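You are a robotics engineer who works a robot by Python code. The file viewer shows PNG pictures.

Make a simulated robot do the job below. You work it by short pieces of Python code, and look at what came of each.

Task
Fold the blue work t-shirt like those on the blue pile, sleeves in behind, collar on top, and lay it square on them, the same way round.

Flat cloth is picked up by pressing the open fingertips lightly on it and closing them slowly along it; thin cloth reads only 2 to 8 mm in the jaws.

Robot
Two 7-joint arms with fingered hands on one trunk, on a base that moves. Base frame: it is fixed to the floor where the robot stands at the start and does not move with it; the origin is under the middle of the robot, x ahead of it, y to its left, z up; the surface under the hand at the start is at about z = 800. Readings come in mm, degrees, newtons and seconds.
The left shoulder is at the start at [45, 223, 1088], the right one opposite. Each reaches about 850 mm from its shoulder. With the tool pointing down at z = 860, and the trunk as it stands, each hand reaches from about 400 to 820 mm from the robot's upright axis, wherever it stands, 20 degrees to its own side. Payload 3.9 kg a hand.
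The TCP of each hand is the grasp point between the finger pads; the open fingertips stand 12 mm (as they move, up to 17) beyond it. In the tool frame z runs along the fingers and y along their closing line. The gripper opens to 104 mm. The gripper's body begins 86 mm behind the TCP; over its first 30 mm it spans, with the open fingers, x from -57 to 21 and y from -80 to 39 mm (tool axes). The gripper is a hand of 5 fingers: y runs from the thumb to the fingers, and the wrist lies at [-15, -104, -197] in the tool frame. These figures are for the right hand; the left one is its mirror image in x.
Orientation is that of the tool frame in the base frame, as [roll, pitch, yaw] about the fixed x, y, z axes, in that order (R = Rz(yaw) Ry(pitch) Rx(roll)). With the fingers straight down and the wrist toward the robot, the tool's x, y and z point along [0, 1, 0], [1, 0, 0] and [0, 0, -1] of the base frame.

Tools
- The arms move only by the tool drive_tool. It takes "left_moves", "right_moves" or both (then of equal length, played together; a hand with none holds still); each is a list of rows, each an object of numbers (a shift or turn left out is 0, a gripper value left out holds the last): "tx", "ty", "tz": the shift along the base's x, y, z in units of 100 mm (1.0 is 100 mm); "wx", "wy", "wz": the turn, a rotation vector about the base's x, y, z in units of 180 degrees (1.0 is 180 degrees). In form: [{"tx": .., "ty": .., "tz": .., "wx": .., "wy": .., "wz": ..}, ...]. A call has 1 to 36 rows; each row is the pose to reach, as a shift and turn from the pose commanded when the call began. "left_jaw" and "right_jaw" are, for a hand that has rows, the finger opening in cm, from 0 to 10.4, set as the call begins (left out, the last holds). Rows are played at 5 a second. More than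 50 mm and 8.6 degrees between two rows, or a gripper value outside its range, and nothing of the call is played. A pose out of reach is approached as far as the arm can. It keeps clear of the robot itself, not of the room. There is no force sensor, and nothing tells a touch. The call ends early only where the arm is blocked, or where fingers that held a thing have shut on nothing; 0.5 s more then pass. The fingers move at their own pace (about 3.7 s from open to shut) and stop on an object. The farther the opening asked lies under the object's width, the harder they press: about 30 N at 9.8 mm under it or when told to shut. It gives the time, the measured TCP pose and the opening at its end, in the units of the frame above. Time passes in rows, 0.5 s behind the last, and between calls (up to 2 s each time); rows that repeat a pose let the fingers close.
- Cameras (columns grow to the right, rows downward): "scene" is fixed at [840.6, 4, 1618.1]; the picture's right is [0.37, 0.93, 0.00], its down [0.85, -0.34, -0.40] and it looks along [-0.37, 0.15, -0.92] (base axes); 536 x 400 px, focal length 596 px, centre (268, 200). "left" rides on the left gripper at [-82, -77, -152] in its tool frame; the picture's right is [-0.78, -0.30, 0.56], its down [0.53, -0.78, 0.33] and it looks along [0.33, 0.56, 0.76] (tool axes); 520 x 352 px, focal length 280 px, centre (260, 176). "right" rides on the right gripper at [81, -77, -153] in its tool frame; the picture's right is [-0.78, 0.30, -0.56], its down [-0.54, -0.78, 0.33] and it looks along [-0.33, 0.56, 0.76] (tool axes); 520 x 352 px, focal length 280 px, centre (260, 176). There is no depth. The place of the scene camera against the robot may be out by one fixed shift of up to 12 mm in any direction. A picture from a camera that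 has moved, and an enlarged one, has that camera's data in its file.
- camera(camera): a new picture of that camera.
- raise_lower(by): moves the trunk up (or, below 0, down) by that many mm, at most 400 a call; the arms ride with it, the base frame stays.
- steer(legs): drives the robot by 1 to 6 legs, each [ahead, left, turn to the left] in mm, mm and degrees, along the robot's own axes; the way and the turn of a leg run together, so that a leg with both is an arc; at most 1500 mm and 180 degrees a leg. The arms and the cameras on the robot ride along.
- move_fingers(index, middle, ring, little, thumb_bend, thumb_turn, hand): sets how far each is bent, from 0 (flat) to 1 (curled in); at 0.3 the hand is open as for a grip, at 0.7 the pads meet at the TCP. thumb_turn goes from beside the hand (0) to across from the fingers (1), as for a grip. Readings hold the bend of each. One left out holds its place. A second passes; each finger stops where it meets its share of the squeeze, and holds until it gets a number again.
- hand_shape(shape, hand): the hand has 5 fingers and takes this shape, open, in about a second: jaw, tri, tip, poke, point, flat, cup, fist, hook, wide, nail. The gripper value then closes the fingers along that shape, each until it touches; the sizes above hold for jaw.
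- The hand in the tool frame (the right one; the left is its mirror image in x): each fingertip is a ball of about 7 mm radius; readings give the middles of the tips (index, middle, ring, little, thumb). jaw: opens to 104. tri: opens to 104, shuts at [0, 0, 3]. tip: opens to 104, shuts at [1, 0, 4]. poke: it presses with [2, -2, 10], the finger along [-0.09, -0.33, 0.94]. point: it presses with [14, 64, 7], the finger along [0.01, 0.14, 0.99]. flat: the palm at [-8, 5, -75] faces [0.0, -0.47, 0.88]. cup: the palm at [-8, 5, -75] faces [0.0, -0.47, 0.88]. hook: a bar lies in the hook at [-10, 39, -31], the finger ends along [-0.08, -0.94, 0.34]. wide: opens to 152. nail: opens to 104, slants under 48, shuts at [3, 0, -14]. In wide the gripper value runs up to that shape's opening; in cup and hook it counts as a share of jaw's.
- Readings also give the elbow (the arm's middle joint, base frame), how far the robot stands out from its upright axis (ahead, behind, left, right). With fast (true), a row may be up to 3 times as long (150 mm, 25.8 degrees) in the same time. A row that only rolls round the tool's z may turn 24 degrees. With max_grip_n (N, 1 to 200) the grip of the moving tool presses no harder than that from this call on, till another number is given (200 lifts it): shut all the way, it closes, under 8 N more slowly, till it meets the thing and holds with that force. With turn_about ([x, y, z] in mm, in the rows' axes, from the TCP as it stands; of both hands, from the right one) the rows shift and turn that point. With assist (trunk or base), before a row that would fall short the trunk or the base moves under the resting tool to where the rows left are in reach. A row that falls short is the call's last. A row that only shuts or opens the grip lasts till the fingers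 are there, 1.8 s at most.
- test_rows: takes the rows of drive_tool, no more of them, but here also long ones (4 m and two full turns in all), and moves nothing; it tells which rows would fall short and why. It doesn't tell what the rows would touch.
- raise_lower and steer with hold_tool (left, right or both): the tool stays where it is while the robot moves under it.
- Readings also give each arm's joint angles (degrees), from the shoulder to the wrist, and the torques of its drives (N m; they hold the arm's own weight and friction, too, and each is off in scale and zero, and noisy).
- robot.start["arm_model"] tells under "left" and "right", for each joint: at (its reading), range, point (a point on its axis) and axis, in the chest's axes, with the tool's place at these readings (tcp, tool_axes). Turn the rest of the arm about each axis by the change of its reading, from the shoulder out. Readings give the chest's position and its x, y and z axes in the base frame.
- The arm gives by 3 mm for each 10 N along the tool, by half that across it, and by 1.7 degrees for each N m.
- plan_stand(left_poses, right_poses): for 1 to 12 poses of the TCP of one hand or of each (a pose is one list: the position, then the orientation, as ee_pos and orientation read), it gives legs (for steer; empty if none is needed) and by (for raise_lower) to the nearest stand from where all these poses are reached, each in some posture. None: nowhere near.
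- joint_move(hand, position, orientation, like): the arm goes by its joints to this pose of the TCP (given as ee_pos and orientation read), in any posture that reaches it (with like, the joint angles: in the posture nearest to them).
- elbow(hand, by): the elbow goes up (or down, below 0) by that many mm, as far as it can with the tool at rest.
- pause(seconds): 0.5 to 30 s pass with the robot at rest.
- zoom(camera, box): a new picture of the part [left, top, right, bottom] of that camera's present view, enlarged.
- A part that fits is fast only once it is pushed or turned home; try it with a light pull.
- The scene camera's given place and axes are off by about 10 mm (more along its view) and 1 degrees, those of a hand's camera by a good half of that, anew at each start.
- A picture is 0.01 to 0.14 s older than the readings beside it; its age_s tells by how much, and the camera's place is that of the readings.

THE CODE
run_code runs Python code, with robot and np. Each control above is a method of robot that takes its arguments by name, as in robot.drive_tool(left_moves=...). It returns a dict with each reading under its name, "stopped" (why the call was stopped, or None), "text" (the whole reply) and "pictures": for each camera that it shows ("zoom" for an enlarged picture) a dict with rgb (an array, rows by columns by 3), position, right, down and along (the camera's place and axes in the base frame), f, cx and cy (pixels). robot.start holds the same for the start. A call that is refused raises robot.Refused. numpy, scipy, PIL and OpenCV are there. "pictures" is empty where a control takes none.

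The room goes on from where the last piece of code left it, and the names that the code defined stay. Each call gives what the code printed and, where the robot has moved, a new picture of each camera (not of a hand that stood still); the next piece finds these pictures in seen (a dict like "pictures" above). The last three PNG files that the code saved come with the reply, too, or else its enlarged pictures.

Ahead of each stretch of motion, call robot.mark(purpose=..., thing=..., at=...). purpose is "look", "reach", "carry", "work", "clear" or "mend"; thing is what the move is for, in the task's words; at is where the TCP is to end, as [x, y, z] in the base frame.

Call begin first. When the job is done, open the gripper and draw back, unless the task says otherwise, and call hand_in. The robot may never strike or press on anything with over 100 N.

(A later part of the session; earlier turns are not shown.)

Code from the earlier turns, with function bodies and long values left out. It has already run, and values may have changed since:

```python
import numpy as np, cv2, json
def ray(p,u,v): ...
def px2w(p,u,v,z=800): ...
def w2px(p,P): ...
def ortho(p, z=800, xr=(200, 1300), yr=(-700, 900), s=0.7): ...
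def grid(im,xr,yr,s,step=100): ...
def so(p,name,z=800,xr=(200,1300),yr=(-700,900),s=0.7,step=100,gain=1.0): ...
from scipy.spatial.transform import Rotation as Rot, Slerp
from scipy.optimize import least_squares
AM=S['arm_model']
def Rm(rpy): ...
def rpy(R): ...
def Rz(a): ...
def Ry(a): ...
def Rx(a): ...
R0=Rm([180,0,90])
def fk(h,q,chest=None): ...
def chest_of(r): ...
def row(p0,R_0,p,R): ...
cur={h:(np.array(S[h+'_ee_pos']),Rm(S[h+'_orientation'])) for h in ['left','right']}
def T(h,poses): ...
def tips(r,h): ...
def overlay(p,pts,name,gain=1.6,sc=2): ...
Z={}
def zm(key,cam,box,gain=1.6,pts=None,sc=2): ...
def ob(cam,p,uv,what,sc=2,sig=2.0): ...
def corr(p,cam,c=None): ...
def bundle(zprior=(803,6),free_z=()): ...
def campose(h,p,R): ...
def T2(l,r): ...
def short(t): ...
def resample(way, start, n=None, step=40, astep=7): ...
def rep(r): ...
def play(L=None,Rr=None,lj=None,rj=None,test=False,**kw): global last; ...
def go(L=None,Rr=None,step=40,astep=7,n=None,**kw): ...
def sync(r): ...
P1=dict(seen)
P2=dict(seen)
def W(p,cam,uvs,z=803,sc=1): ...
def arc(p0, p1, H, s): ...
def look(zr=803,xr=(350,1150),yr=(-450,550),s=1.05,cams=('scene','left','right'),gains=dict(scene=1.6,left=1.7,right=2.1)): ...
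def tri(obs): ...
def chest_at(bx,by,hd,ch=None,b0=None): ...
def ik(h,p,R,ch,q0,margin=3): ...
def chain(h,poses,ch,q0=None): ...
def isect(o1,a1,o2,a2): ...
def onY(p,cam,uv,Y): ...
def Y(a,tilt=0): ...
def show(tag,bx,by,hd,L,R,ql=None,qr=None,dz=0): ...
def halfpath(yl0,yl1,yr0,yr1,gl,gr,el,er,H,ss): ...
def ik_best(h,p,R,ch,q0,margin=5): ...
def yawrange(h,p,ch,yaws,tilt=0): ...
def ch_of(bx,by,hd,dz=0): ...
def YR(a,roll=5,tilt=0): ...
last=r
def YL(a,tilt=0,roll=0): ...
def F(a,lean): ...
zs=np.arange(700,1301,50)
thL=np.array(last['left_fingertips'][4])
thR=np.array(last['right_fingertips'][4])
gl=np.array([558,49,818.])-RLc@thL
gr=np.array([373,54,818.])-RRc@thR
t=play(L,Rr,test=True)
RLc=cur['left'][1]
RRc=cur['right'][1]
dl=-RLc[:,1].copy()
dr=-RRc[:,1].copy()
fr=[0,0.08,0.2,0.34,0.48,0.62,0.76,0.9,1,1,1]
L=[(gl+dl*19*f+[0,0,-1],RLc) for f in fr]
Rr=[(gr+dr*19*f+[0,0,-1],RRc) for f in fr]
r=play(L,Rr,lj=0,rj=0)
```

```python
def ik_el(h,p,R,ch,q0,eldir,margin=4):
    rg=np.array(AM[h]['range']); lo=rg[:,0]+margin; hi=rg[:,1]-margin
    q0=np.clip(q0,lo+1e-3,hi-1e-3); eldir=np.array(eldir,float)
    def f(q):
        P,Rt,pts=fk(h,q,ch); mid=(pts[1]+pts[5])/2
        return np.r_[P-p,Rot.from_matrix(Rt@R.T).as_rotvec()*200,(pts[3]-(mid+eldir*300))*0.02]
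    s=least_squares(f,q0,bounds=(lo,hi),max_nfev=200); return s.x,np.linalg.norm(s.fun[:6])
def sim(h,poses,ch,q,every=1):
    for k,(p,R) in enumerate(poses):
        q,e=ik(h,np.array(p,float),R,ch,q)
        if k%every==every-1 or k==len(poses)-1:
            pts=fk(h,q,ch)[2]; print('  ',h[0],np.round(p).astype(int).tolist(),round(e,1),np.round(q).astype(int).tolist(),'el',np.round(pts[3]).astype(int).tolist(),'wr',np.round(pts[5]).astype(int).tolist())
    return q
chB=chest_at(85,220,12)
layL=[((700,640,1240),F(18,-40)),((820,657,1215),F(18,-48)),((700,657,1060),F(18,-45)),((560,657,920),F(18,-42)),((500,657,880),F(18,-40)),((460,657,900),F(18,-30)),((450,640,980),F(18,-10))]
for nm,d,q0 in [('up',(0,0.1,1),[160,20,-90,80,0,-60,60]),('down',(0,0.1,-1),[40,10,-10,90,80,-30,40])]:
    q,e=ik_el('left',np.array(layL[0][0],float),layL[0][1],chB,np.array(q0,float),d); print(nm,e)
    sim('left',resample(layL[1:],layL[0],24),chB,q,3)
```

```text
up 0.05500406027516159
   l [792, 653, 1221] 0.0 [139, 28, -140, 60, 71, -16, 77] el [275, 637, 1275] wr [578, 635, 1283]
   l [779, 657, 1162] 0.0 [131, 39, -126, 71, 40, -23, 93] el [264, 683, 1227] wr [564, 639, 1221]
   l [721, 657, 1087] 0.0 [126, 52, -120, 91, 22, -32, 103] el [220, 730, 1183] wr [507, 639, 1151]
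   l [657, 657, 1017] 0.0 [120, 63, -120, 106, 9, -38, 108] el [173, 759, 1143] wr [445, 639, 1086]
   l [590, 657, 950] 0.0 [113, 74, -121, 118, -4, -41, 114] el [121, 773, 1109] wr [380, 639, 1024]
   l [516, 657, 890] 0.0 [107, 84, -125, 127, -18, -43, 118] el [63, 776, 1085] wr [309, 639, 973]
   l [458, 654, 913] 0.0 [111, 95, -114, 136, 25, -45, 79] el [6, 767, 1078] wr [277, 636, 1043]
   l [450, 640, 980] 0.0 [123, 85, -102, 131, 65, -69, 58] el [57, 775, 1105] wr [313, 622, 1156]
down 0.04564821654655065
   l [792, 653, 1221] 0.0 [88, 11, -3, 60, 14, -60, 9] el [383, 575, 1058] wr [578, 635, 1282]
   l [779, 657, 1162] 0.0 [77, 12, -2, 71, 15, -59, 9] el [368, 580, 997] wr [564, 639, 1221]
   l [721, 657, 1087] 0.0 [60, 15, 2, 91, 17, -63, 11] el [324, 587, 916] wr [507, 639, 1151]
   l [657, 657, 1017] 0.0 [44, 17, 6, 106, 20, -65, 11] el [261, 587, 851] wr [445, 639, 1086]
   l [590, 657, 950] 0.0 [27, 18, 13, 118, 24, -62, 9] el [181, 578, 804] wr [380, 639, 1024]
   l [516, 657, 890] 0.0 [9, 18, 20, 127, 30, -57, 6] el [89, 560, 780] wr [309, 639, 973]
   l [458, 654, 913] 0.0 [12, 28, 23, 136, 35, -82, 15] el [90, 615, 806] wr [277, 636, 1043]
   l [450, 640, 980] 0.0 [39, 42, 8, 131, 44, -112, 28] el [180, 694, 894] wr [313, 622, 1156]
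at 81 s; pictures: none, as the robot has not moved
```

```python
pl0,pr0=cur['left'][0].copy(),cur['right'][0].copy(); c0=(pl0+pr0)/2; half=(pl0-pr0)/2; half[2]=0; half[0]+=1.5
def packpose(c,rot,lean,yl=-72,yr=-70):
    D=Rz(rot); A=Rx(lean)   # lean about the crease
    return (np.array(c)+D@half, D@A@Rz(yl)@R0),(np.array(c)-D@half, D@A@Rz(yr)@R0)
print(np.round(packpose(c0,0,9)[0][1][:,2],2),np.round(RLc[:,2],2),np.round(packpose(c0,90,-45)[0][1][:,2],2),half)
key=[((469,42,828),0,9),((469,62,870),0,9),((470,105,940),0,7),((478,150,1020),3,2),((505,180,1100),14,-6),((550,190,1170),34,-18),((600,185,1205),59,-34)]
KL=[packpose(*k)[0] for k in key]; KR=[packpose(*k)[1] for k in key]
n=max(resample(KL,cur['left'],None,32,5.5),resample(KR,cur['right'],None,32,5.5)); print(n)
def keyrows(key,k0,ns):
    out=[];prev=k0
    for k,m in zip(key,ns):
        for j in range(1,m+1):
            f=j/m; out.append(packpose(np.array(prev[0])*(1-f)+np.array(k[0])*f,prev[1]*(1-f)+k[1]*f,prev[2]*(1-f)+k[2]*f))
        prev=k
    return [o[0] for o in out],[o[1] for o in out]
LL,RR=keyrows(key,(c0,0,9),[1,2,3,3,3,4,5])
print(play(LL,RR,test=True).split('\nleft fingertips')[0])
chA=chest_of(last)
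ql=sim('left',LL,chA,np.array(last['left_joint angles']),3); qr=sim('right',RR,chA,np.array(last['right_joint angles']),3)
qd,e=ik_el('left',*LL[-1],chA,np.array([60,0,-10,90,30,-60,10.]),(-0.1,-0.1,-1)); print(e,np.round(qd),np.round(fk('left',qd,chA)[2][3]))
chB=chest_at(95,195,15); PB=[fk(h,q,chB) for h,q in (('left',qd),('right',qr))]; cB=(PB[0][0]+PB[1][0])/2; print(cB,np.round(PB[0][2][3]))
key2=[((770,540,1205),90,-44),((815,565,1150),90,-48),((700,565,1060),90,-45),((570,565,935),90,-42),((500,565,880),90,-40),((455,560,895),90,-38)]
L2,R2=keyrows(key2,(cB,59+30.7,-34),[5,2,4,5,3,2])
sim('left',L2,chB,qd,2); sim('right',R2,chB,qr,3);
```

```text
[ 0.    0.16 -0.99] [-0.05  0.15 -0.99] [ 0.71 -0.   -0.71] [94.02019222 -2.29072317  0.        ]
21
every row is in reach
   l [563, 60, 870] 0.0 [97, 10, -92, 65, 89, -60, -2] el [427, 410, 1088] wr [545, 131, 1081]
   l [564, 103, 940] 0.0 [103, 18, -88, 74, 93, -65, -1] el [429, 460, 1120] wr [546, 182, 1148]
   l [572, 153, 1020] 0.0 [108, 28, -83, 79, 97, -68, -1] el [422, 514, 1147] wr [549, 249, 1221]
   l [597, 201, 1100] 0.0 [113, 35, -79, 80, 98, -69, 6] el [406, 558, 1170] wr [549, 316, 1285]
   l [622, 231, 1152] 0.0 [117, 40, -79, 83, 90, -65, 21] el [391, 587, 1183] wr [533, 355, 1316]
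   l [639, 252, 1184] 0.0 [120, 44, -81, 90, 76, -63, 42] el [379, 609, 1189] wr [504, 366, 1321]
   l [650, 264, 1205] 0.0 [121, 45, -82, 97, 56, -67, 65] el [376, 612, 1193] wr [473, 350, 1310]
   r [375, 64, 870] 0.0 [109, 24, -105, 119, -102, 99, -31] el [242, -158, 1149] wr [325, 125, 1079]
   r [376, 107, 940] 0.0 [116, 16, -97, 114, -91, 106, -30] el [256, -116, 1190] wr [326, 176, 1147]
   r [384, 147, 1020] 0.0 [126, 7, -94, 104, -83, 112, -37] el [254, -62, 1245] wr [330, 231, 1220]
   r [413, 159, 1100] 0.0 [137, 2, -95, 93, -84, 112, -59] el [227, -25, 1298] wr [338, 257, 1286]
   r [455, 144, 1152] 0.0 [141, 3, -96, 89, -95, 106, -81] el [211, -30, 1314] wr [344, 243, 1319]
   r [501, 124, 1184] 0.0 [142, 8, -98, 91, -106, 94, -96] el [201, -55, 1316] wr [349, 209, 1325]
   r [550, 106, 1205] 0.0 [140, 15, -101, 93, -118, 78, -106] el [195, -92, 1304] wr [363, 159, 1317]
0.04485487436006429 [  81.   -7.    6.   97.   -4. -101.    3.] [ 398.  339. 1017.]
[ 649.77729074  437.05637062 1204.98323838] [ 397.  466. 1017.]
   l [700, 572, 1205] 0.0 [81, -5, 9, 87, -1, -88, 2] el [395, 483, 1020] wr [497, 555, 1296]
   l [748, 613, 1205] 0.0 [84, -2, 12, 74, 3, -74, -1] el [394, 501, 1033] wr [539, 596, 1282]
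   l [795, 647, 1178] 0.0 [84, 0, 14, 61, 7, -58, -5] el [391, 514, 1034] wr [581, 629, 1240]
   l [789, 659, 1128] 0.0 [76, 1, 15, 67, 10, -55, -8] el [379, 514, 990] wr [573, 641, 1185]
   l [731, 659, 1082] 0.0 [64, 1, 17, 85, 13, -64, -9] el [354, 508, 928] wr [517, 641, 1146]
   l [676, 659, 1035] 0.0 [54, 1, 19, 98, 16, -69, -10] el [319, 501, 877] wr [464, 641, 1103]
   l [624, 659, 985] 0.0 [43, 1, 22, 109, 21, -71, -12] el [276, 490, 834] wr [414, 641, 1058]
   l [572, 659, 935] 0.0 [32, 1, 27, 117, 27, -70, -15] el [225, 476, 799] wr [363, 641, 1012]
   l [526, 659, 898] 0.0 [23, 1, 31, 122, 33, -70, -18] el [179, 464, 778] wr [318, 641, 980]
   l [480, 657, 888] 0.0 [17, 1, 35, 128, 37, -73, -18] el [145, 459, 768] wr [275, 639, 975]
   l [457, 654, 895] 0.0 [15, 2, 37, 132, 39, -77, -16] el [135, 464, 767] wr [254, 636, 986]
   r [719, 405, 1205] 0.0 [133, 3, -105, 73, -126, 69, -110] el [453, 61, 1279] wr [521, 355, 1296]
   r [790, 458, 1178] 0.0 [124, -9, -109, 48, -134, 57, -112] el [456, 134, 1227] wr [584, 409, 1248]
   r [755, 471, 1105] 0.0 [121, -8, -113, 62, -142, 64, -98] el [465, 132, 1213] wr [548, 421, 1173]
   r [672, 471, 1035] 0.0 [120, -9, -114, 80, -144, 78, -85] el [466, 134, 1207] wr [467, 421, 1111]
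   r [594, 471, 960] 0.0 [116, -13, -116, 90, -146, 90, -74] el [462, 161, 1180] wr [392, 421, 1042]
   r [521, 471, 898] 0.0 [109, -20, -117, 94, -146, 100, -67] el [449, 193, 1141] wr [322, 421, 987]
   r [453, 466, 895] 6.6 [100, -20, -108, 101, -152, 112, -72] el [453, 195, 1096] wr [264, 410, 996]
at 81 s; pictures: scene
```

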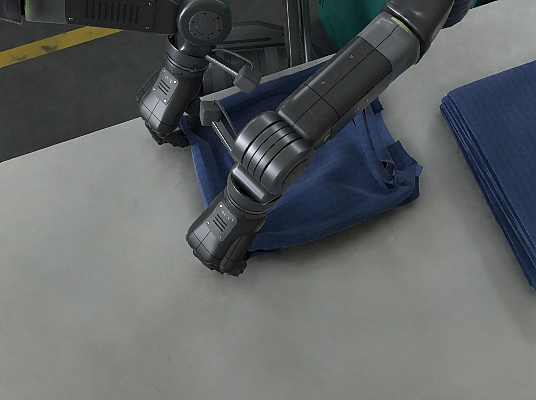

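```python
for lean in (60,70,80):
    R=Rx(lean)@Rz(-70)@R0; p=(376,125,965); c=campose('right',p,R)
    print(lean,np.round(c['position']),[tuple(np.round(w2px(c,[258,641,z_])[:2]).astype(int).tolist()) for z_ in (800,900,1000,1100,1200)],[tuple(np.round(w2px(c,[0,641,z_])[:2]).astype(int).tolist()) for z_ in (800,900,1000,1100,1200)])
key=[((469,42,828),0,9),((469,64,870),0,9),((470,125,965),0,9)]
LL,RR=keyrows(key,(c0,0,9),[1,3,6])
RR=[(p,Rx(9+(76-9)*(k+1)/len(RR))@Rz(-70)@R0) for k,(p,R) in enumerate(RR)]
print(play(LL,RR,test=True).split('\nleft fingertips')[0])
sim('right',RR,chA,np.array(last['right_joint angles']),3);
```

```text
60 [ 430.   45. 1121.] [(110, 374), (64, 437), (-6, 535), (-132, 709), (-414, 1100)] [(200, 464), (176, 541), (139, 657), (78, 853), (-46, 1252)]
70 [ 430.   19. 1105.] [(148, 329), (111, 377), (59, 445), (-20, 547), (-154, 722)] [(226, 411), (204, 469), (173, 550), (128, 669), (55, 862)]
80 [ 430.   -4. 1085.] [(181, 293), (149, 332), (107, 383), (50, 452), (-32, 552)] [(251, 370), (230, 416), (202, 476), (165, 557), (113, 670)]
every row is in reach
   r [375, 59, 856] 0.0 [104, 39, -101, 122, -102, 82, -39] el [186, -221, 1118] wr [325, 44, 1074]
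   r [375, 87, 902] 0.0 [102, 47, -93, 121, -90, 71, -46] el [149, -248, 1107] wr [326, -2, 1101]
   r [376, 117, 949] 0.0 [97, 52, -86, 120, -77, 59, -53] el [126, -261, 1088] wr [326, -35, 1106]
   r [376, 127, 965] 0.0 [94, 53, -84, 120, -72, 55, -55] el [121, -263, 1079] wr [326, -42, 1103]
at 81 s; pictures: scene
```

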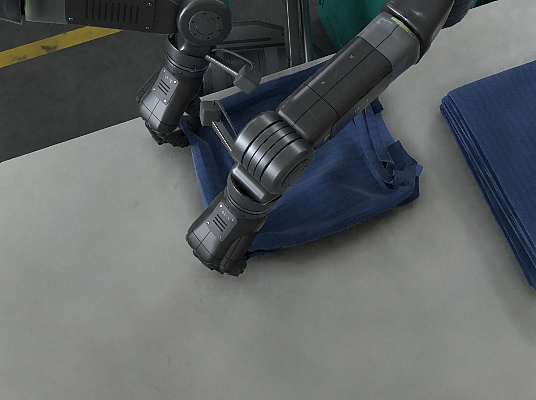

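```python
robot.mark(purpose='carry',thing='folded blue work t-shirt to the blue pile',at=[500,659,880])
r=robot.raise_lower(by=90); last=r; sync(r); rep(r); print(r['stands out'],r['chest axes'],r['left_elbow'],r['right_elbow'])
```

```text
t 82.5 stopped None
left [561.9, 36.1, 904.5] [-170.9, 0.0, 17.9] w 0.0 err [0. 0. 0.] q [72.1, -4.3, -54.8, 44.5, 58.1, -72.0, -17.9]
right [377.0, 40.0, 904.2] [-170.7, 0.0, 20.0] w 0.0 err [0. 0. 0.] q [92.5, 27.0, -103.1, 111.5, -112.3, 99.1, -40.2]
base [-0.6, 260.0, -15.8] chest [-17.4, 265.6, 1184.3] [0.9623, -0.2696, -0.0351] travel [-299.0, 93.0]
[670.0, 370.0, 280.0, 420.0] [[0.9623, -0.2696, -0.0351], [0.2698, 0.9629, 0.0009], [0.0335, -0.0103, 0.9994]] [366.0, 348.0, 1084.0] [213.0, -166.0, 1182.0]
at 83 s; pictures: scene, right, left
```

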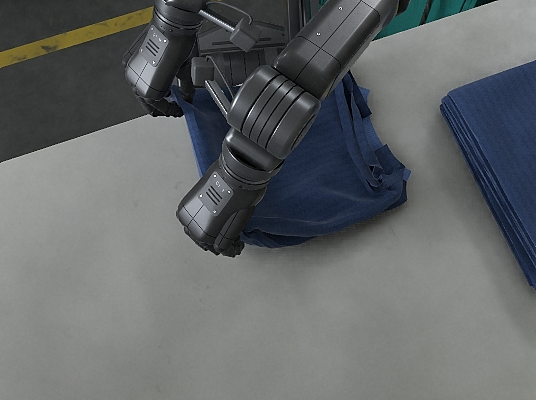

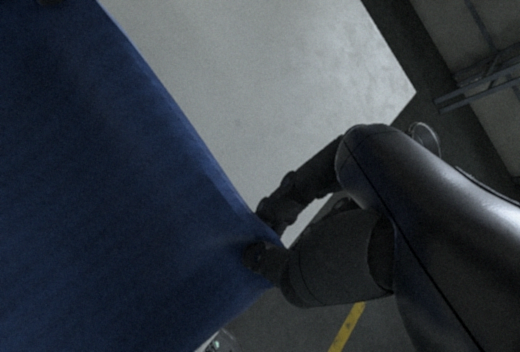

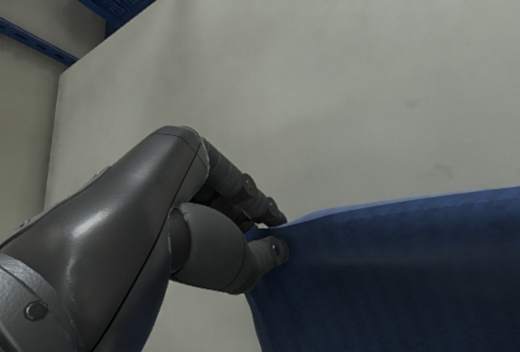

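```python
c0=(cur['left'][0]+cur['right'][0])/2; half=np.array([93.8,-2.2,0])
def packpose(c,rot,lean,tw=0):
    D=Rz(rot)
    return (np.array(c)+D@half, D@Rz(-72+tw)@Ry(lean)@R0),(np.array(c)-D@half, D@Rz(-70+tw*0.75)@Ry(lean)@R0)
def keyrows(key,k0,ns):
    out=[];prev=k0
    for k,m in zip(key,ns):
        for j in range(1,m+1):
            f=j/m; out.append(packpose(*[np.array(a,float)*(1-f)+np.array(b,float)*f for a,b in zip(prev,k)]))
        prev=k
    return [o[0] for o in out],[o[1] for o in out]
key=[((470,60,930),0,9,0),((474,115,1010),1,5,0),((495,160,1100),10,-3,0),((540,178,1170),30,-14,2),((590,178,1205),59,-28,6)]
LL,RR=keyrows(key,(c0,0,9,0),[1,3,3,4,5])
print(play(LL,RR,test=True).split('\nleft fingertips')[0])
chA=chest_of(last)
ql=sim('left',LL,chA,np.array(last['left_joint angles']),4); qr=sim('right',RR,chA,np.array(last['right_joint angles']),4)
for nm,dirv in [('as is',None),('down',(0,0.35,-1))]:
    print(nm)
    if dirv: qd,e=ik_el('left',*LL[-1],chA,np.array([70,0,-10,90,30,-80,10.]),dirv); print(e,np.round(qd),np.round(fk('left',qd,chA)[2][3]))
    else: qd=ql
    chB=chest_at(95,195,15); PB=[fk(h,q,chB) for h,q in (('left',qd),('right',qr))]; cB=(PB[0][0]+PB[1][0])/2; print(np.round(cB),np.round(PB[0][2][3]))
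    key2=[((770,540,1205),90,-38,8),((815,565,1150),90,-42,8),((700,565,1060),90,-40,8),((570,565,935),90,-38,8),((500,565,880),90,-36,8),((460,552,892),90,-32,8)]
    L2,R2=keyrows(key2,(cB,59+30.8,-28,6),[5,2,4,5,3,2])
    sim('left',L2,chB,qd,2)
sim('right',R2,chB,qr,3);
```

```text
every row is in reach
   l [568, 114, 1010] 0.0 [74, 11, -49, 68, 63, -84, -12] el [393, 429, 1097] wr [554, 201, 1216]
   l [597, 187, 1118] 0.0 [77, 22, -40, 80, 62, -86, 2] el [400, 494, 1120] wr [542, 298, 1303]
   l [627, 231, 1177] 0.0 [78, 27, -38, 90, 47, -86, 23] el [398, 524, 1128] wr [505, 330, 1336]
   l [640, 257, 1205] 0.0 [79, 26, -43, 98, 21, -95, 46] el [400, 516, 1131] wr [459, 295, 1330]
   r [380, 116, 1010] 0.0 [102, 13, -95, 107, -99, 112, -36] el [251, -99, 1238] wr [335, 191, 1216]
   r [415, 142, 1118] 0.0 [119, 6, -95, 100, -98, 111, -54] el [238, -53, 1329] wr [331, 235, 1303]
   r [473, 125, 1177] 0.0 [124, 12, -97, 101, -112, 97, -79] el [212, -82, 1352] wr [332, 196, 1336]
   r [540, 99, 1205] 0.0 [121, 25, -98, 102, -127, 68, -99] el [187, -148, 1327] wr [354, 105, 1330]
as is
[ 644.  427. 1205.] [ 308.  620. 1131.]
   l [697, 566, 1205] 0.0 [79, 26, -44, 87, 18, -82, 43] el [308, 620, 1132] wr [515, 499, 1317]
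   l [747, 611, 1205] 0.0 [81, 24, -44, 73, 16, -68, 40] el [316, 612, 1140] wr [560, 538, 1303]
   l [795, 646, 1178] 0.0 [81, 21, -46, 57, 11, -52, 41] el [327, 596, 1138] wr [602, 569, 1262]
   l [788, 659, 1128] 0.0 [74, 24, -46, 61, 7, -48, 46] el [310, 608, 1104] wr [594, 581, 1206]
   l [731, 659, 1082] 0.0 [63, 33, -44, 80, 5, -54, 50] el [260, 643, 1062] wr [538, 581, 1165]
   l [676, 659, 1035] 0.0 [53, 40, -42, 93, 3, -56, 56] el [207, 666, 1033] wr [484, 582, 1120]
   l [624, 659, 985] 0.0 [42, 47, -41, 102, -2, -55, 62] el [153, 680, 1014] wr [433, 582, 1073]
   l [572, 659, 935] 0.0 [30, 52, -39, 109, -9, -53, 70] el [99, 688, 1005] wr [383, 583, 1026]
   l [526, 659, 898] 0.0 [20, 57, -37, 114, -14, -52, 78] el [56, 694, 1009] wr [338, 584, 994]
   l [482, 652, 886] 0.0 [12, 63, -36, 120, -15, -54, 82] el [25, 704, 1029] wr [299, 580, 991]
   l [462, 646, 892] 0.0 [10, 66, -35, 125, -12, -56, 83] el [15, 711, 1046] wr [282, 575, 1004]
down
0.045675363682906846 [ 67.   6. -18.  98.  -2. -99.  21.] [ 380.  414. 1063.]
[ 644.  427. 1205.] [ 343.  522. 1063.]
   l [697, 566, 1205] 0.0 [68, 8, -16, 87, -2, -85, 20] el [341, 534, 1071] wr [515, 499, 1317]
   l [747, 611, 1205] 0.0 [72, 9, -16, 73, -2, -70, 20] el [345, 541, 1090] wr [560, 538, 1303]
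   l [795, 646, 1178] 0.0 [73, 9, -16, 57, -4, -53, 22] el [348, 541, 1099] wr [602, 569, 1262]
   l [788, 659, 1128] 0.0 [66, 11, -16, 61, -5, -48, 24] el [330, 548, 1060] wr [594, 581, 1206]
   l [731, 659, 1082] 0.0 [53, 15, -14, 80, -3, -54, 24] el [285, 563, 999] wr [538, 581, 1165]
   l [676, 659, 1035] 0.0 [41, 19, -12, 93, -3, -56, 25] el [232, 571, 954] wr [484, 582, 1120]
   l [624, 659, 985] 0.0 [28, 22, -9, 102, -3, -54, 27] el [173, 572, 919] wr [433, 582, 1073]
   l [572, 659, 935] 0.0 [16, 24, -5, 109, -4, -50, 29] el [109, 567, 897] wr [383, 583, 1026]
   l [526, 659, 898] 0.0 [5, 25, -2, 114, -4, -46, 30] el [55, 560, 889] wr [338, 584, 994]
   l [482, 652, 886] 0.0 [-3, 27, 1, 120, -2, -48, 31] el [13, 560, 892] wr [299, 580, 991]
   l [462, 646, 892] 0.0 [-5, 29, 3, 125, 0, -52, 31] el [-1, 564, 896] wr [282, 575, 1004]
   r [717, 401, 1205] 0.0 [115, 13, -100, 81, -135, 57, -102] el [477, 8, 1305] wr [546, 303, 1310]
   r [790, 459, 1178] 0.0 [106, 1, -102, 55, -143, 43, -103] el [477, 83, 1261] wr [611, 355, 1262]
   r [755, 471, 1105] 0.0 [100, 2, -104, 65, -158, 49, -89] el [484, 80, 1225] wr [575, 366, 1185]
   r [672, 471, 1035] 0.0 [103, 0, -116, 82, -161, 62, -70] el [480, 88, 1237] wr [493, 367, 1120]
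   r [594, 471, 960] 0.0 [103, -9, -127, 90, -161, 73, -54] el [463, 131, 1232] wr [417, 368, 1050]
   r [521, 471, 898] 0.0 [97, -16, -131, 93, -161, 83, -48] el [446, 167, 1197] wr [347, 369, 994]
   r [458, 458, 892] 0.0 [96, -18, -128, 101, -156, 90, -48] el [439, 177, 1195] wr [291, 360, 1004]
at 85 s; pictures: scene
```

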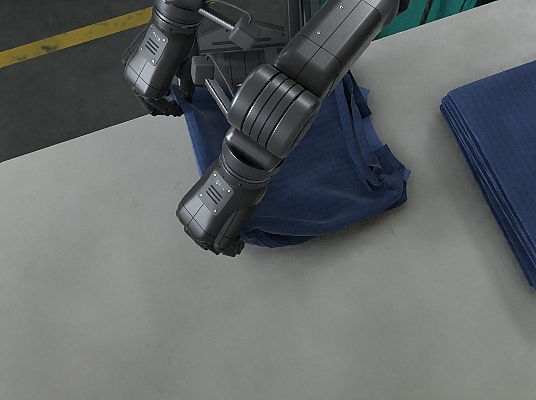

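```python
r=play(LL,RR); print(r['left_elbow'],r['right_elbow'],r['left_fingertips'],r['right_fingertips'])
zm('c','scene',[150,0,536,290],1.7);
```

```text
t 90.8 stopped None
left [640.2, 257.6, 1206.4] [152.0, 0.1, 82.8] w 0.0 err [0.  0.3 1.4] q [82.1, 28.2, -47.7, 98.5, 24.8, -93.7, 49.3]
right [539.6, 99.7, 1205.4] [152.0, 0.0, 83.3] w 0.0 err [-0.2  1.   0.4] q [126.0, 24.0, -104.5, 102.7, -124.8, 64.2, -95.8]
base [-0.6, 260.0, -15.8] chest [-17.6, 267.3, 1184.4] [0.9623, -0.2697, -0.0344] travel [-299.0, 93.0]
[400.0, 529.0, 1147.0] [175.0, -139.0, 1352.0] [[-7.2, 4.1, 5.1], [10.0, 6.4, 6.2], [27.9, 0.8, 0.9], [41.8, 1.8, -11.4], [2.7, -12.0, 2.9]] [[6.9, 8.0, 4.9], [-6.9, 4.4, 4.7], [-28.4, 0.0, -0.3], [-42.4, 2.2, -12.3], [5.3, -10.2, 3.1]]
at 91 s; pictures: scene, right, left, c.png
```

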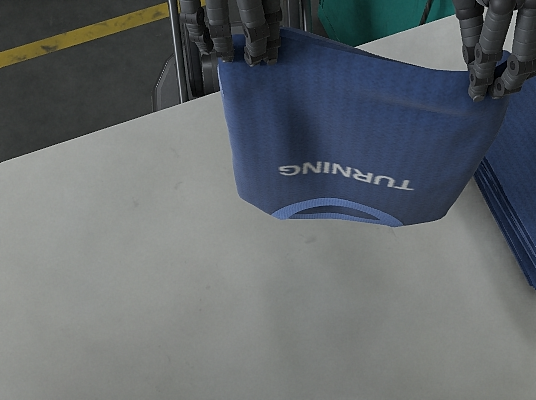

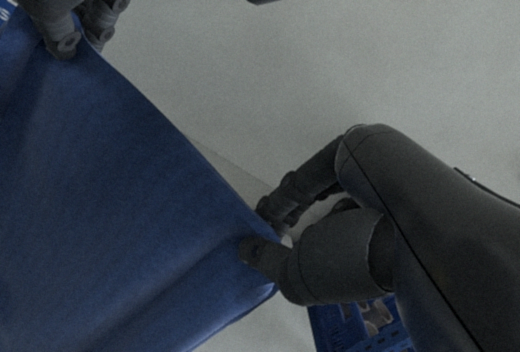

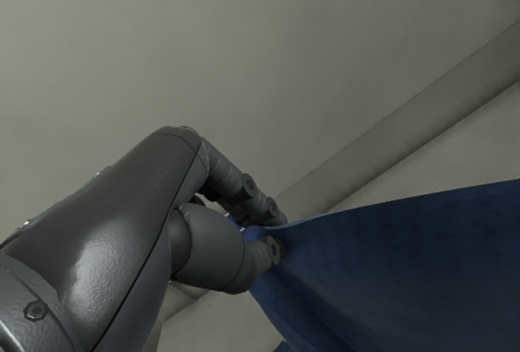

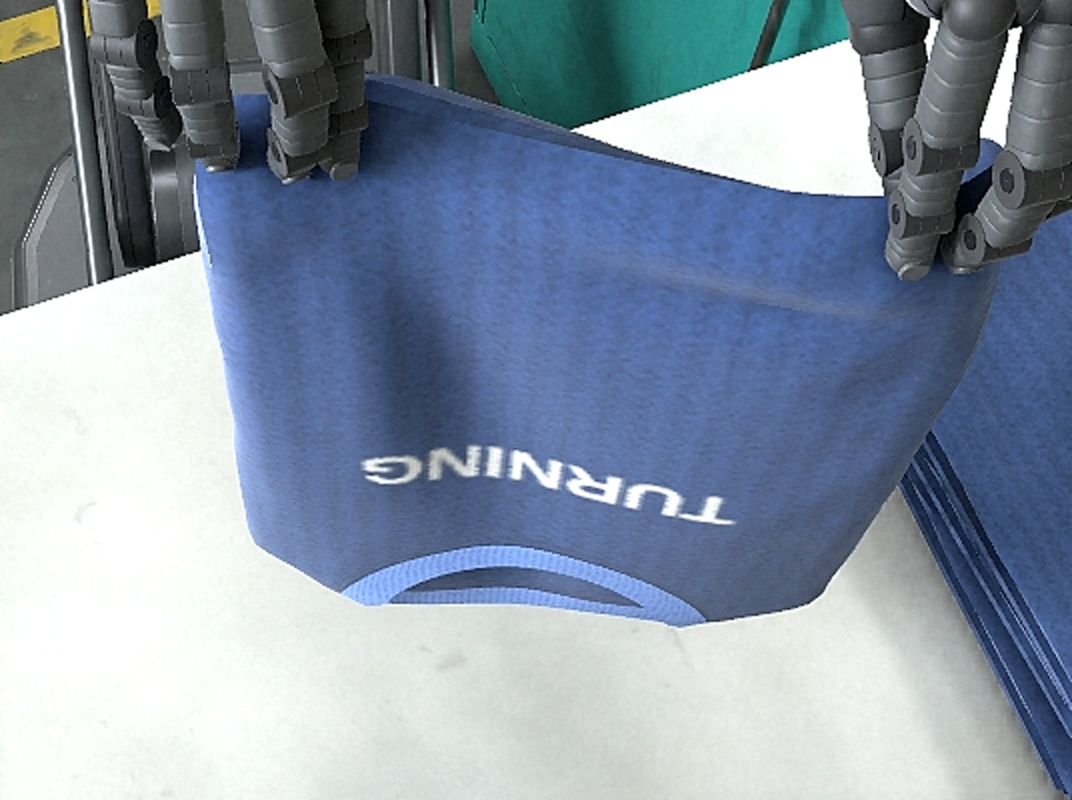

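```python
for zz in (870,890,910,930):
    q=np.array(W(Z['c'],'scene',[(343,594),(707,622),(255,543),(824,595),(370,606),(682,628)],zz,2)); print(zz,q.tolist(),np.linalg.norm(q[0]-q[1]).round(),np.linalg.norm(q[2]-q[3]).round(),np.linalg.norm(q[4]-q[5]).round())
r=robot.elbow(hand='left',by=-100); last=r; rep(r); print(r['left_elbow'],r['stands out'])
```

```text
870 [[564.0, 103.0], [642.0, 262.0], [523.0, 73.0], [651.0, 321.0], [574.0, 113.0], [641.0, 249.0]] 177.0 279.0 152.0
890 [[571.0, 100.0], [647.0, 254.0], [531.0, 71.0], [656.0, 312.0], [581.0, 110.0], [646.0, 242.0]] 172.0 271.0 147.0
910 [[578.0, 97.0], [652.0, 247.0], [539.0, 69.0], [660.0, 303.0], [588.0, 107.0], [651.0, 235.0]] 167.0 263.0 143.0
930 [[585.0, 94.0], [657.0, 240.0], [547.0, 67.0], [665.0, 295.0], [595.0, 104.0], [656.0, 228.0]] 163.0 257.0 138.0
t 94.5 stopped None
left [639.8, 257.2, 1206.8] [152.0, -0.1, 83.1] w 0.0 err [-0.4 -0.1  1.8] q [65.2, -3.6, -8.9, 98.4, -11.8, -98.5, 10.8]
right [539.5, 98.8, 1205.9] [151.9, -0.1, 83.3] w 0.0 err [-0.3  0.1  0.9] q [126.0, 24.0, -104.5, 102.6, -124.7, 64.2, -95.9]
base [-0.6, 260.0, -15.7] chest [-17.9, 266.6, 1184.4] [0.9624, -0.2696, -0.0343] travel [-299.0, 93.0]
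[362.0, 368.0, 1055.0] [640.0, 370.0, 280.0, 400.0]
at 95 s; pictures: scene
```

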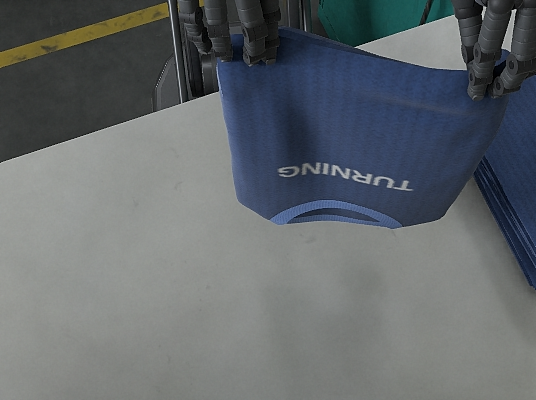

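```python
r=robot.steer(legs=[[97,-65,30.7]]); last=r; sync(r); rep(r); print(r['left_elbow'],r['right_elbow'],r['stands out'])
```

```text
t 97.3 stopped None
left [644.3, 519.5, 1207.8] [151.9, -0.1, 113.8] w 0.0 err [0. 0. 0.] q [65.1, -3.5, -9.0, 98.5, -11.7, -98.5, 10.9]
right [638.5, 332.1, 1207.5] [151.8, 0.0, 113.9] w 0.0 err [0. 0. 0.] q [126.2, 24.1, -104.5, 102.8, -124.7, 64.3, -95.8]
base [92.8, 198.5, 14.9] chest [74.4, 192.2, 1184.4] [0.9652, 0.2592, -0.0332] travel [-299.0, 92.0]
[351.0, 474.0, 1054.0] [448.0, -58.0, 1353.0] [640.0, 370.0, 280.0, 400.0]
at 97 s; pictures: scene, right, left
```

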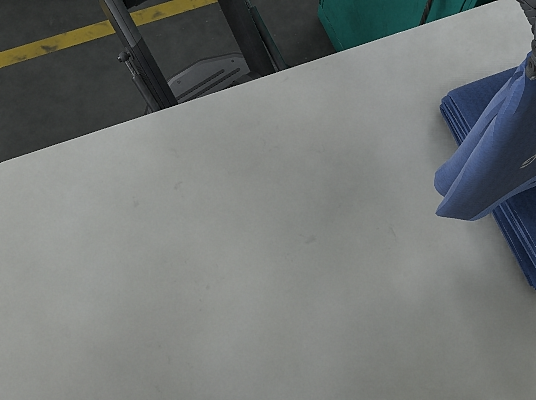

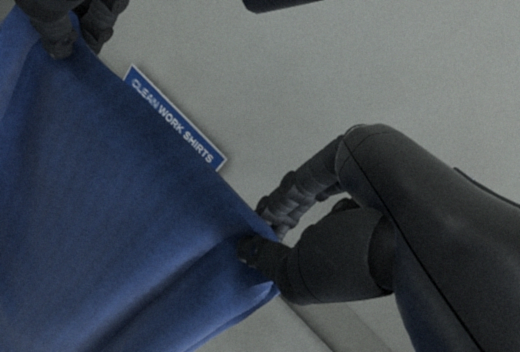

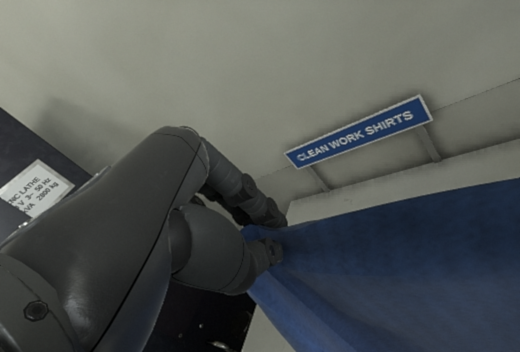

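```python
zm('c','scene',[400,40,536,230],1.9)
cB=(cur['left'][0]+cur['right'][0])/2
k0=(cB,89.7,-28,6)
key2=[((770,535,1207),90.5,-38,7),((818,557,1195),90.5,-42,7),((826,558,1172),90.5,-43,7)]
key3=[((800,558,1155),90.5,-43,7),((750,559,1122),90.5,-42,7),((700,560,1080),90.5,-41,7),((640,561,1024),90.5,-40,7)]
key4=[((580,562,964),90.5,-39,7),((535,563,915),90.5,-38,7),((511,564,889),90.5,-37,7),((503,564,879),90.5,-37,7)]
L2,R2=keyrows(key2,k0,[6,3,2]); L3,R3=keyrows(key3,key2[-1],[2,3,3,3]); L4,R4=keyrows(key4,key3[-1],[3,3,2,2])
t=play(L2+L3+L4,R2+R3+R4,test=True); print(t)
chB=chest_of(last); sim('left',L2+L3+L4,chB,np.array(last['left_joint angles']),4)
if t.startswith('every'):
    r=play(L2,R2); print(r['left_elbow'],r['right_elbow'])
```

```text
every row is in reach
left fingertips at the last pose, as now bent (base frame): [[514.0, 654.0, 878.0], [509.0, 671.0, 877.0], [495.0, 684.0, 878.0], [482.0, 695.0, 889.0], [497.0, 658.0, 869.0]]
right fingertips at the last pose, as now bent (base frame): [[509.0, 482.0, 879.0], [512.0, 468.0, 877.0], [515.0, 446.0, 878.0], [517.0, 430.0, 889.0], [495.0, 474.0, 870.0]]
   l [729, 592, 1207] 0.0 [69, 1, -6, 78, -9, -75, 12] el [352, 501, 1076] wr [543, 523, 1310]
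   l [803, 643, 1199] 0.0 [77, 3, -5, 52, -10, -50, 14] el [360, 513, 1117] wr [609, 568, 1281]
   l [814, 652, 1164] 0.0 [73, 3, -6, 50, -12, -43, 17] el [355, 514, 1098] wr [618, 575, 1237]
   l [751, 653, 1122] 0.0 [58, 6, -5, 74, -8, -53, 13] el [317, 524, 1020] wr [556, 576, 1199]
   l [681, 654, 1061] 0.0 [43, 10, -2, 93, -5, -57, 12] el [258, 528, 952] wr [487, 578, 1143]
   l [601, 655, 984] 0.0 [24, 13, 2, 107, -2, -54, 13] el [169, 523, 895] wr [409, 580, 1070]
   l [536, 657, 915] 0.0 [8, 14, 6, 113, 1, -47, 13] el [85, 510, 870] wr [346, 583, 1006]
   l [504, 658, 879] 0.0 [1, 14, 8, 114, 2, -41, 13] el [44, 502, 867] wr [316, 584, 974]
t 102.6 stopped None
left [829.1, 652.7, 1171.2] [137.3, -0.1, 115.7] w 0.0 err [ 1.7  0.9 -0.8] q [78.7, 8.5, -22.8, 44.1, -4.5, -42.4, 28.3]
right [826.6, 465.2, 1171.9] [137.4, -0.1, 115.8] w 0.0 err [ 2.   1.  -0.1] q [103.3, -3.4, -102.3, 42.1, -144.8, 34.8, -104.8]
base [92.8, 198.5, 14.9] chest [77.1, 194.1, 1183.6] [0.9652, 0.259, -0.0362] travel [-299.0, 92.0]
[354.0, 541.0, 1127.0] [469.1, 108.0, 1243.0]
at 103 s; pictures: scene, right, left, c.png
```

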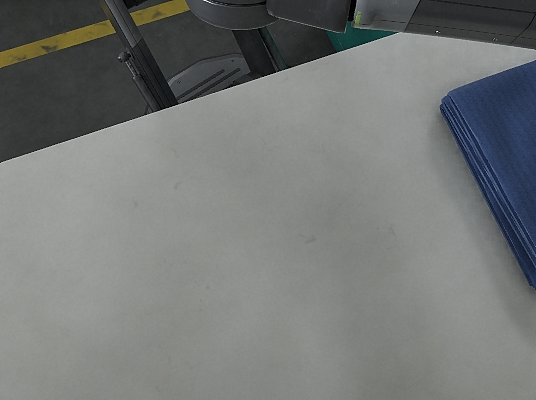

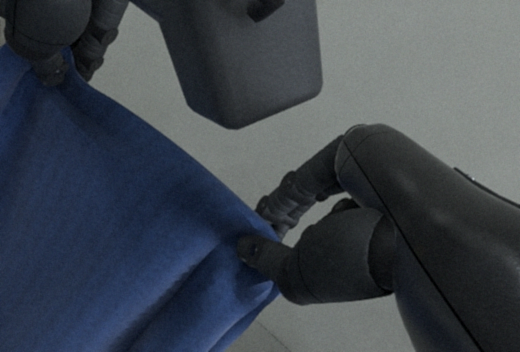

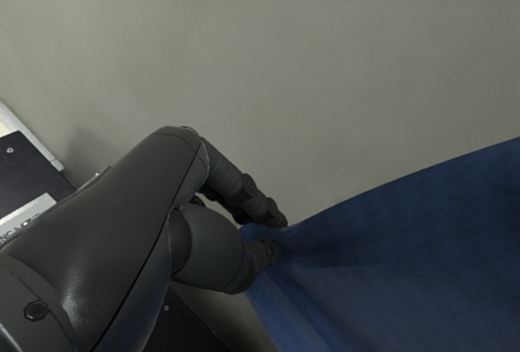

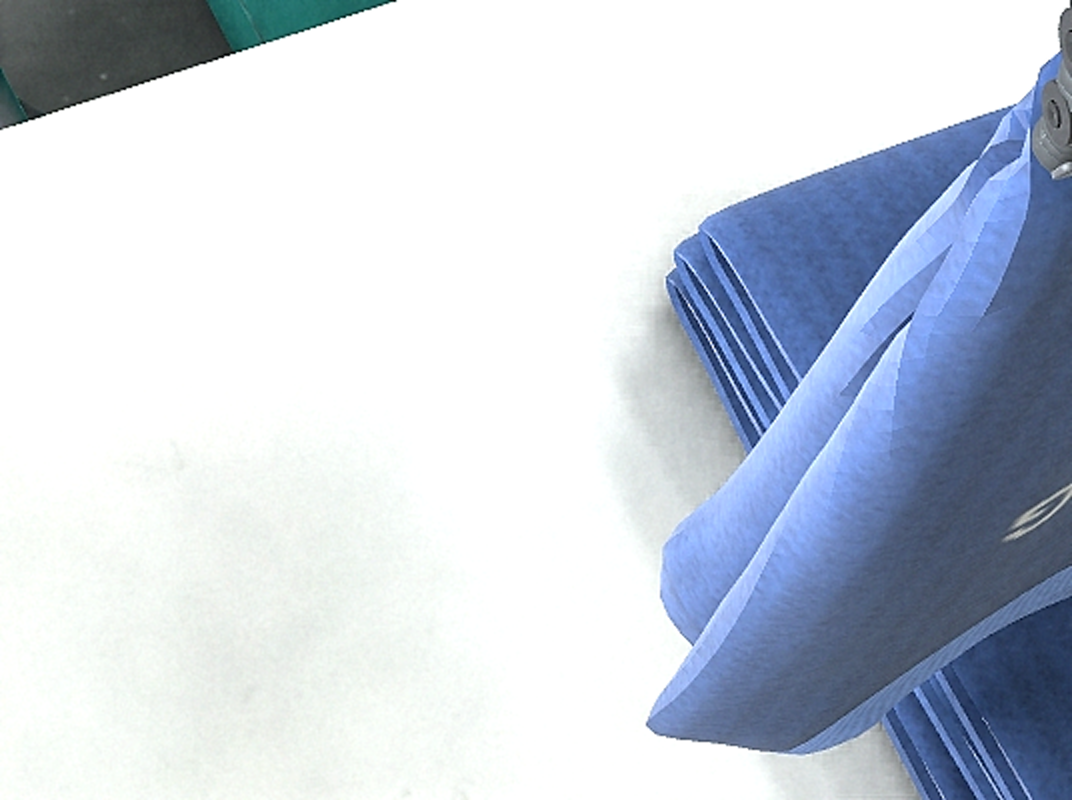

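```python
sim('left',L3+L4,chest_of(last),np.array(last['left_joint angles']),3)
r=play(L3[:7],R3[:7]); print(r['left_elbow'],r['right_elbow'])
sim('left',L3[7:]+L4,chest_of(last),np.array(last['left_joint angles']),3);
```

```text
l [785, 652, 1144] 0.0 [67, 14, -22, 64, -3, -50, 28] el [326, 565, 1066] wr [588, 575, 1218]
   l [735, 653, 1108] 0.0 [57, 19, -20, 80, -1, -56, 29] el [287, 584, 1018] wr [540, 577, 1186]
   l [681, 654, 1061] 0.0 [45, 24, -18, 93, -1, -58, 30] el [237, 597, 974] wr [487, 578, 1143]
   l [621, 655, 1004] 0.0 [31, 28, -14, 105, -2, -57, 33] el [169, 604, 936] wr [429, 580, 1089]
   l [566, 656, 948] 0.0 [16, 31, -10, 112, -4, -52, 37] el [99, 600, 912] wr [375, 582, 1036]
   l [524, 657, 902] 0.0 [5, 31, -6, 115, -7, -46, 39] el [46, 591, 903] wr [335, 584, 995]
   l [504, 658, 879] 0.0 [0, 31, -4, 115, -8, -43, 40] el [21, 583, 901] wr [316, 584, 974]
t 106.6 stopped None
left [719.7, 653.7, 1094.0] [138.5, -0.1, 115.3] w 0.0 err [1.7 0.2 0. ] q [53.0, 20.0, -19.0, 84.5, -1.3, -56.4, 28.7]
right [717.0, 465.9, 1093.4] [138.8, 0.1, 115.6] w 0.0 err [ 1.7  0.  -0.6] q [98.8, 4.7, -101.8, 76.2, -162.3, 58.3, -86.5]
base [92.8, 198.5, 14.9] chest [76.1, 194.0, 1184.5] [0.9652, 0.259, -0.035] travel [-299.0, 92.0]
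[271.0, 586.0, 1004.0] [487.0, 64.0, 1219.0]
   l [661, 654, 1043] 0.0 [40, 25, -16, 97, -1, -58, 31] el [215, 598, 960] wr [468, 579, 1125]
   l [601, 655, 984] 0.0 [25, 29, -12, 108, -3, -55, 34] el [144, 601, 925] wr [409, 580, 1070]
   l [551, 656, 931] 0.0 [12, 31, -8, 113, -5, -50, 37] el [80, 595, 908] wr [361, 582, 1021]
   l [512, 658, 889] 0.0 [2, 31, -5, 115, -7, -44, 39] el [32, 585, 902] wr [324, 584, 984]
   l [504, 658, 879] 0.0 [0, 31, -4, 115, -8, -43, 40] el [22, 581, 900] wr [316, 584, 974]
at 107 s; pictures: scene, right, left
```

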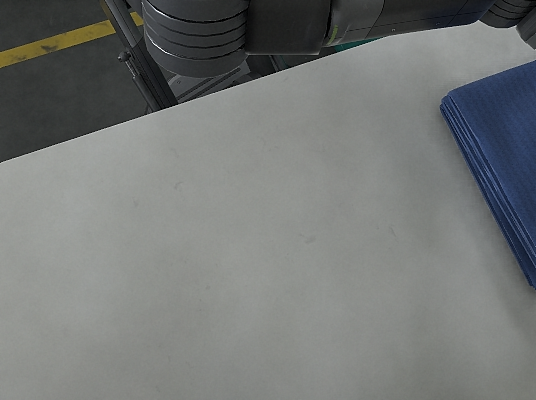

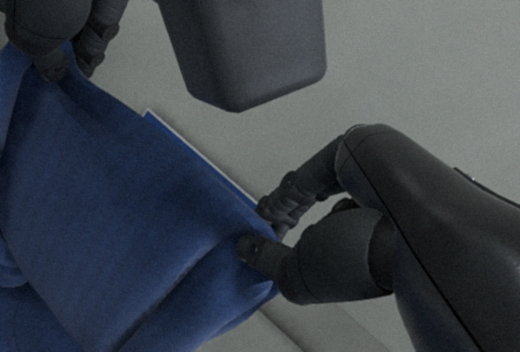

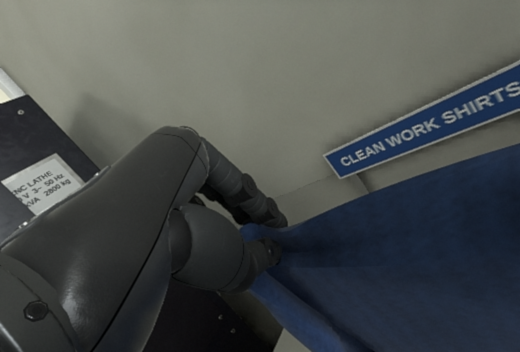

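```python
q=np.array(last['left_joint angles']); chB=chest_of(last); P_,R_,pts=fk('left',q,chB); print(np.round(pts[3]))
for d in [(0,0.5,-1),(0,0.35,-1),(0,0.2,-1),(0,0.1,-1),(0,0,-1)]:
    qd,e=ik_el('left',P_,R_,chB,q,d); print(d,np.round(qd),np.round(fk('left',qd,chB)[2][3]))
zm('b','right',[0,0,320,352],2.8); zm('c','scene',[420,30,536,310],1.9);
```

```text
[ 272.  587. 1003.]
(0, 0.5, -1) [ 53.  19. -18.  85.  -2. -56.  27.] [ 274.  582. 1001.]
(0, 0.35, -1) [ 51.  15. -12.  85.  -4. -56.  21.] [281. 560. 992.]
(0, 0.2, -1) [ 51.  10.  -6.  85.  -5. -56.  15.] [289. 536. 985.]
(0, 0.1, -1) [ 50.   6.  -2.  85.  -7. -55.  10.] [295. 519. 983.]
(0, 0, -1) [ 50.   3.   2.  85.  -8. -55.   6.] [301. 502. 982.]
at 107 s; pictures: b.png, c.png
```

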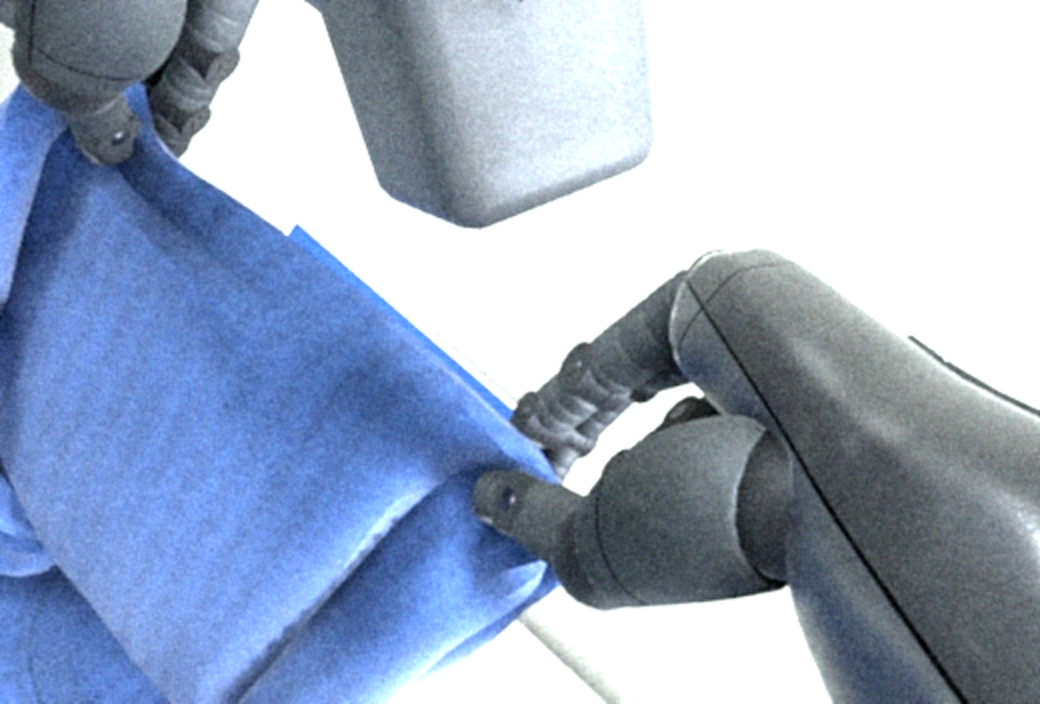

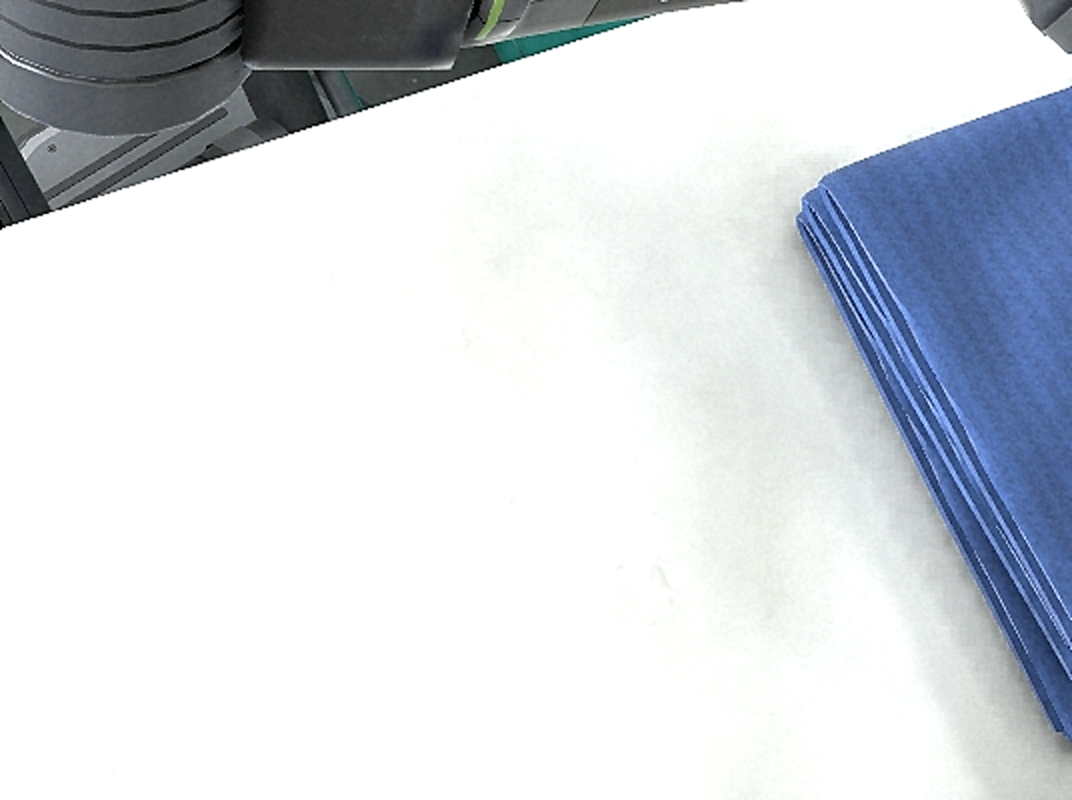

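```python
print(W(Z['b'],'right',[(55,568),(5,575),(0,480),(100,635),(160,700),(28,650),(35,700)],855,2))
r=robot.elbow(hand='left',by=-21); last=r; rep(r); print(r['left_elbow'])
sim('left',L3[7:]+L4,chest_of(last),np.array(last['left_joint angles']),3);
```

```text
[[774.0, 621.0], [754.0, 629.0], [786.0, 686.0], [766.0, 575.0], [765.0, 529.0], [739.0, 588.0], [728.0, 566.0]]
t 108.2 stopped None
left [718.8, 654.7, 1093.9] [138.7, 0.1, 115.7] w 0.0 err [ 0.8  1.2 -0.1] q [51.0, 11.4, -7.9, 84.5, -5.1, -56.2, 17.5]
right [716.3, 466.6, 1093.9] [138.8, 0.1, 115.7] w 0.0 err [ 1.   0.7 -0.1] q [98.9, 4.7, -101.7, 76.1, -162.2, 58.3, -86.5]
base [92.8, 198.5, 14.9] chest [75.9, 194.1, 1184.4] [0.9652, 0.259, -0.0349] travel [-299.0, 92.0]
[286.0, 544.0, 988.0]
   l [661, 654, 1043] 0.0 [38, 15, -6, 97, -3, -57, 18] el [231, 549, 939] wr [468, 579, 1125]
   l [601, 655, 984] 0.0 [24, 17, -2, 108, -2, -55, 19] el [161, 546, 900] wr [409, 580, 1070]
   l [551, 656, 931] 0.0 [11, 18, 1, 113, -1, -49, 20] el [96, 537, 880] wr [361, 582, 1021]
   l [512, 658, 889] 0.0 [2, 19, 4, 115, -1, -44, 21] el [47, 528, 874] wr [324, 584, 984]
   l [504, 658, 879] 0.0 [0, 19, 4, 115, -1, -42, 21] el [36, 524, 873] wr [316, 584, 974]
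at 108 s; pictures: scene
```

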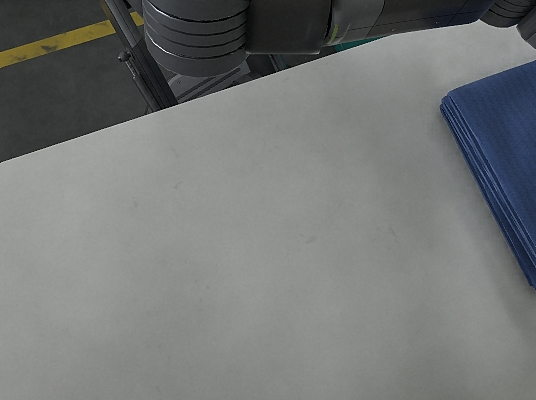

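```python
r=play(L3[7:]+L4[:3],R3[7:]+R4[:3]); print(r['left_elbow'],r['right_elbow'])
sim('left',L4[3:],chest_of(last),np.array(last['left_joint angles']),3)
zm('b','right',[0,0,520,352],2.6); zm('c','scene',[400,30,536,310],1.9);
```

```text
t 112.0 stopped None
left [581.8, 656.2, 963.8] [141.1, 0.1, 115.6] w 0.0 err [ 0.4  0.4 -0.2] q [19.0, 19.1, -2.1, 109.9, -2.3, -52.8, 21.3]
right [579.2, 468.3, 964.3] [140.9, 0.0, 115.7] w 0.0 err [0.6 0.1 0.3] q [100.1, -6.1, -123.2, 93.6, -164.1, 77.6, -57.3]
base [92.8, 198.5, 14.9] chest [73.6, 194.4, 1185.2] [0.9653, 0.2589, -0.0326] travel [-299.0, 92.0]
[133.0, 549.0, 894.0] [468.0, 120.0, 1220.0]
   l [536, 657, 915] 0.0 [8, 20, 1, 113, -2, -47, 22] el [74, 541, 880] wr [346, 583, 1006]
   l [508, 658, 884] 0.0 [1, 20, 3, 115, -2, -42, 23] el [39, 534, 877] wr [320, 584, 979]
   l [504, 658, 879] 0.0 [0, 20, 3, 115, -2, -42, 23] el [33, 532, 876] wr [316, 584, 974]
at 112 s; pictures: scene, right, left, b.png, c.png
```

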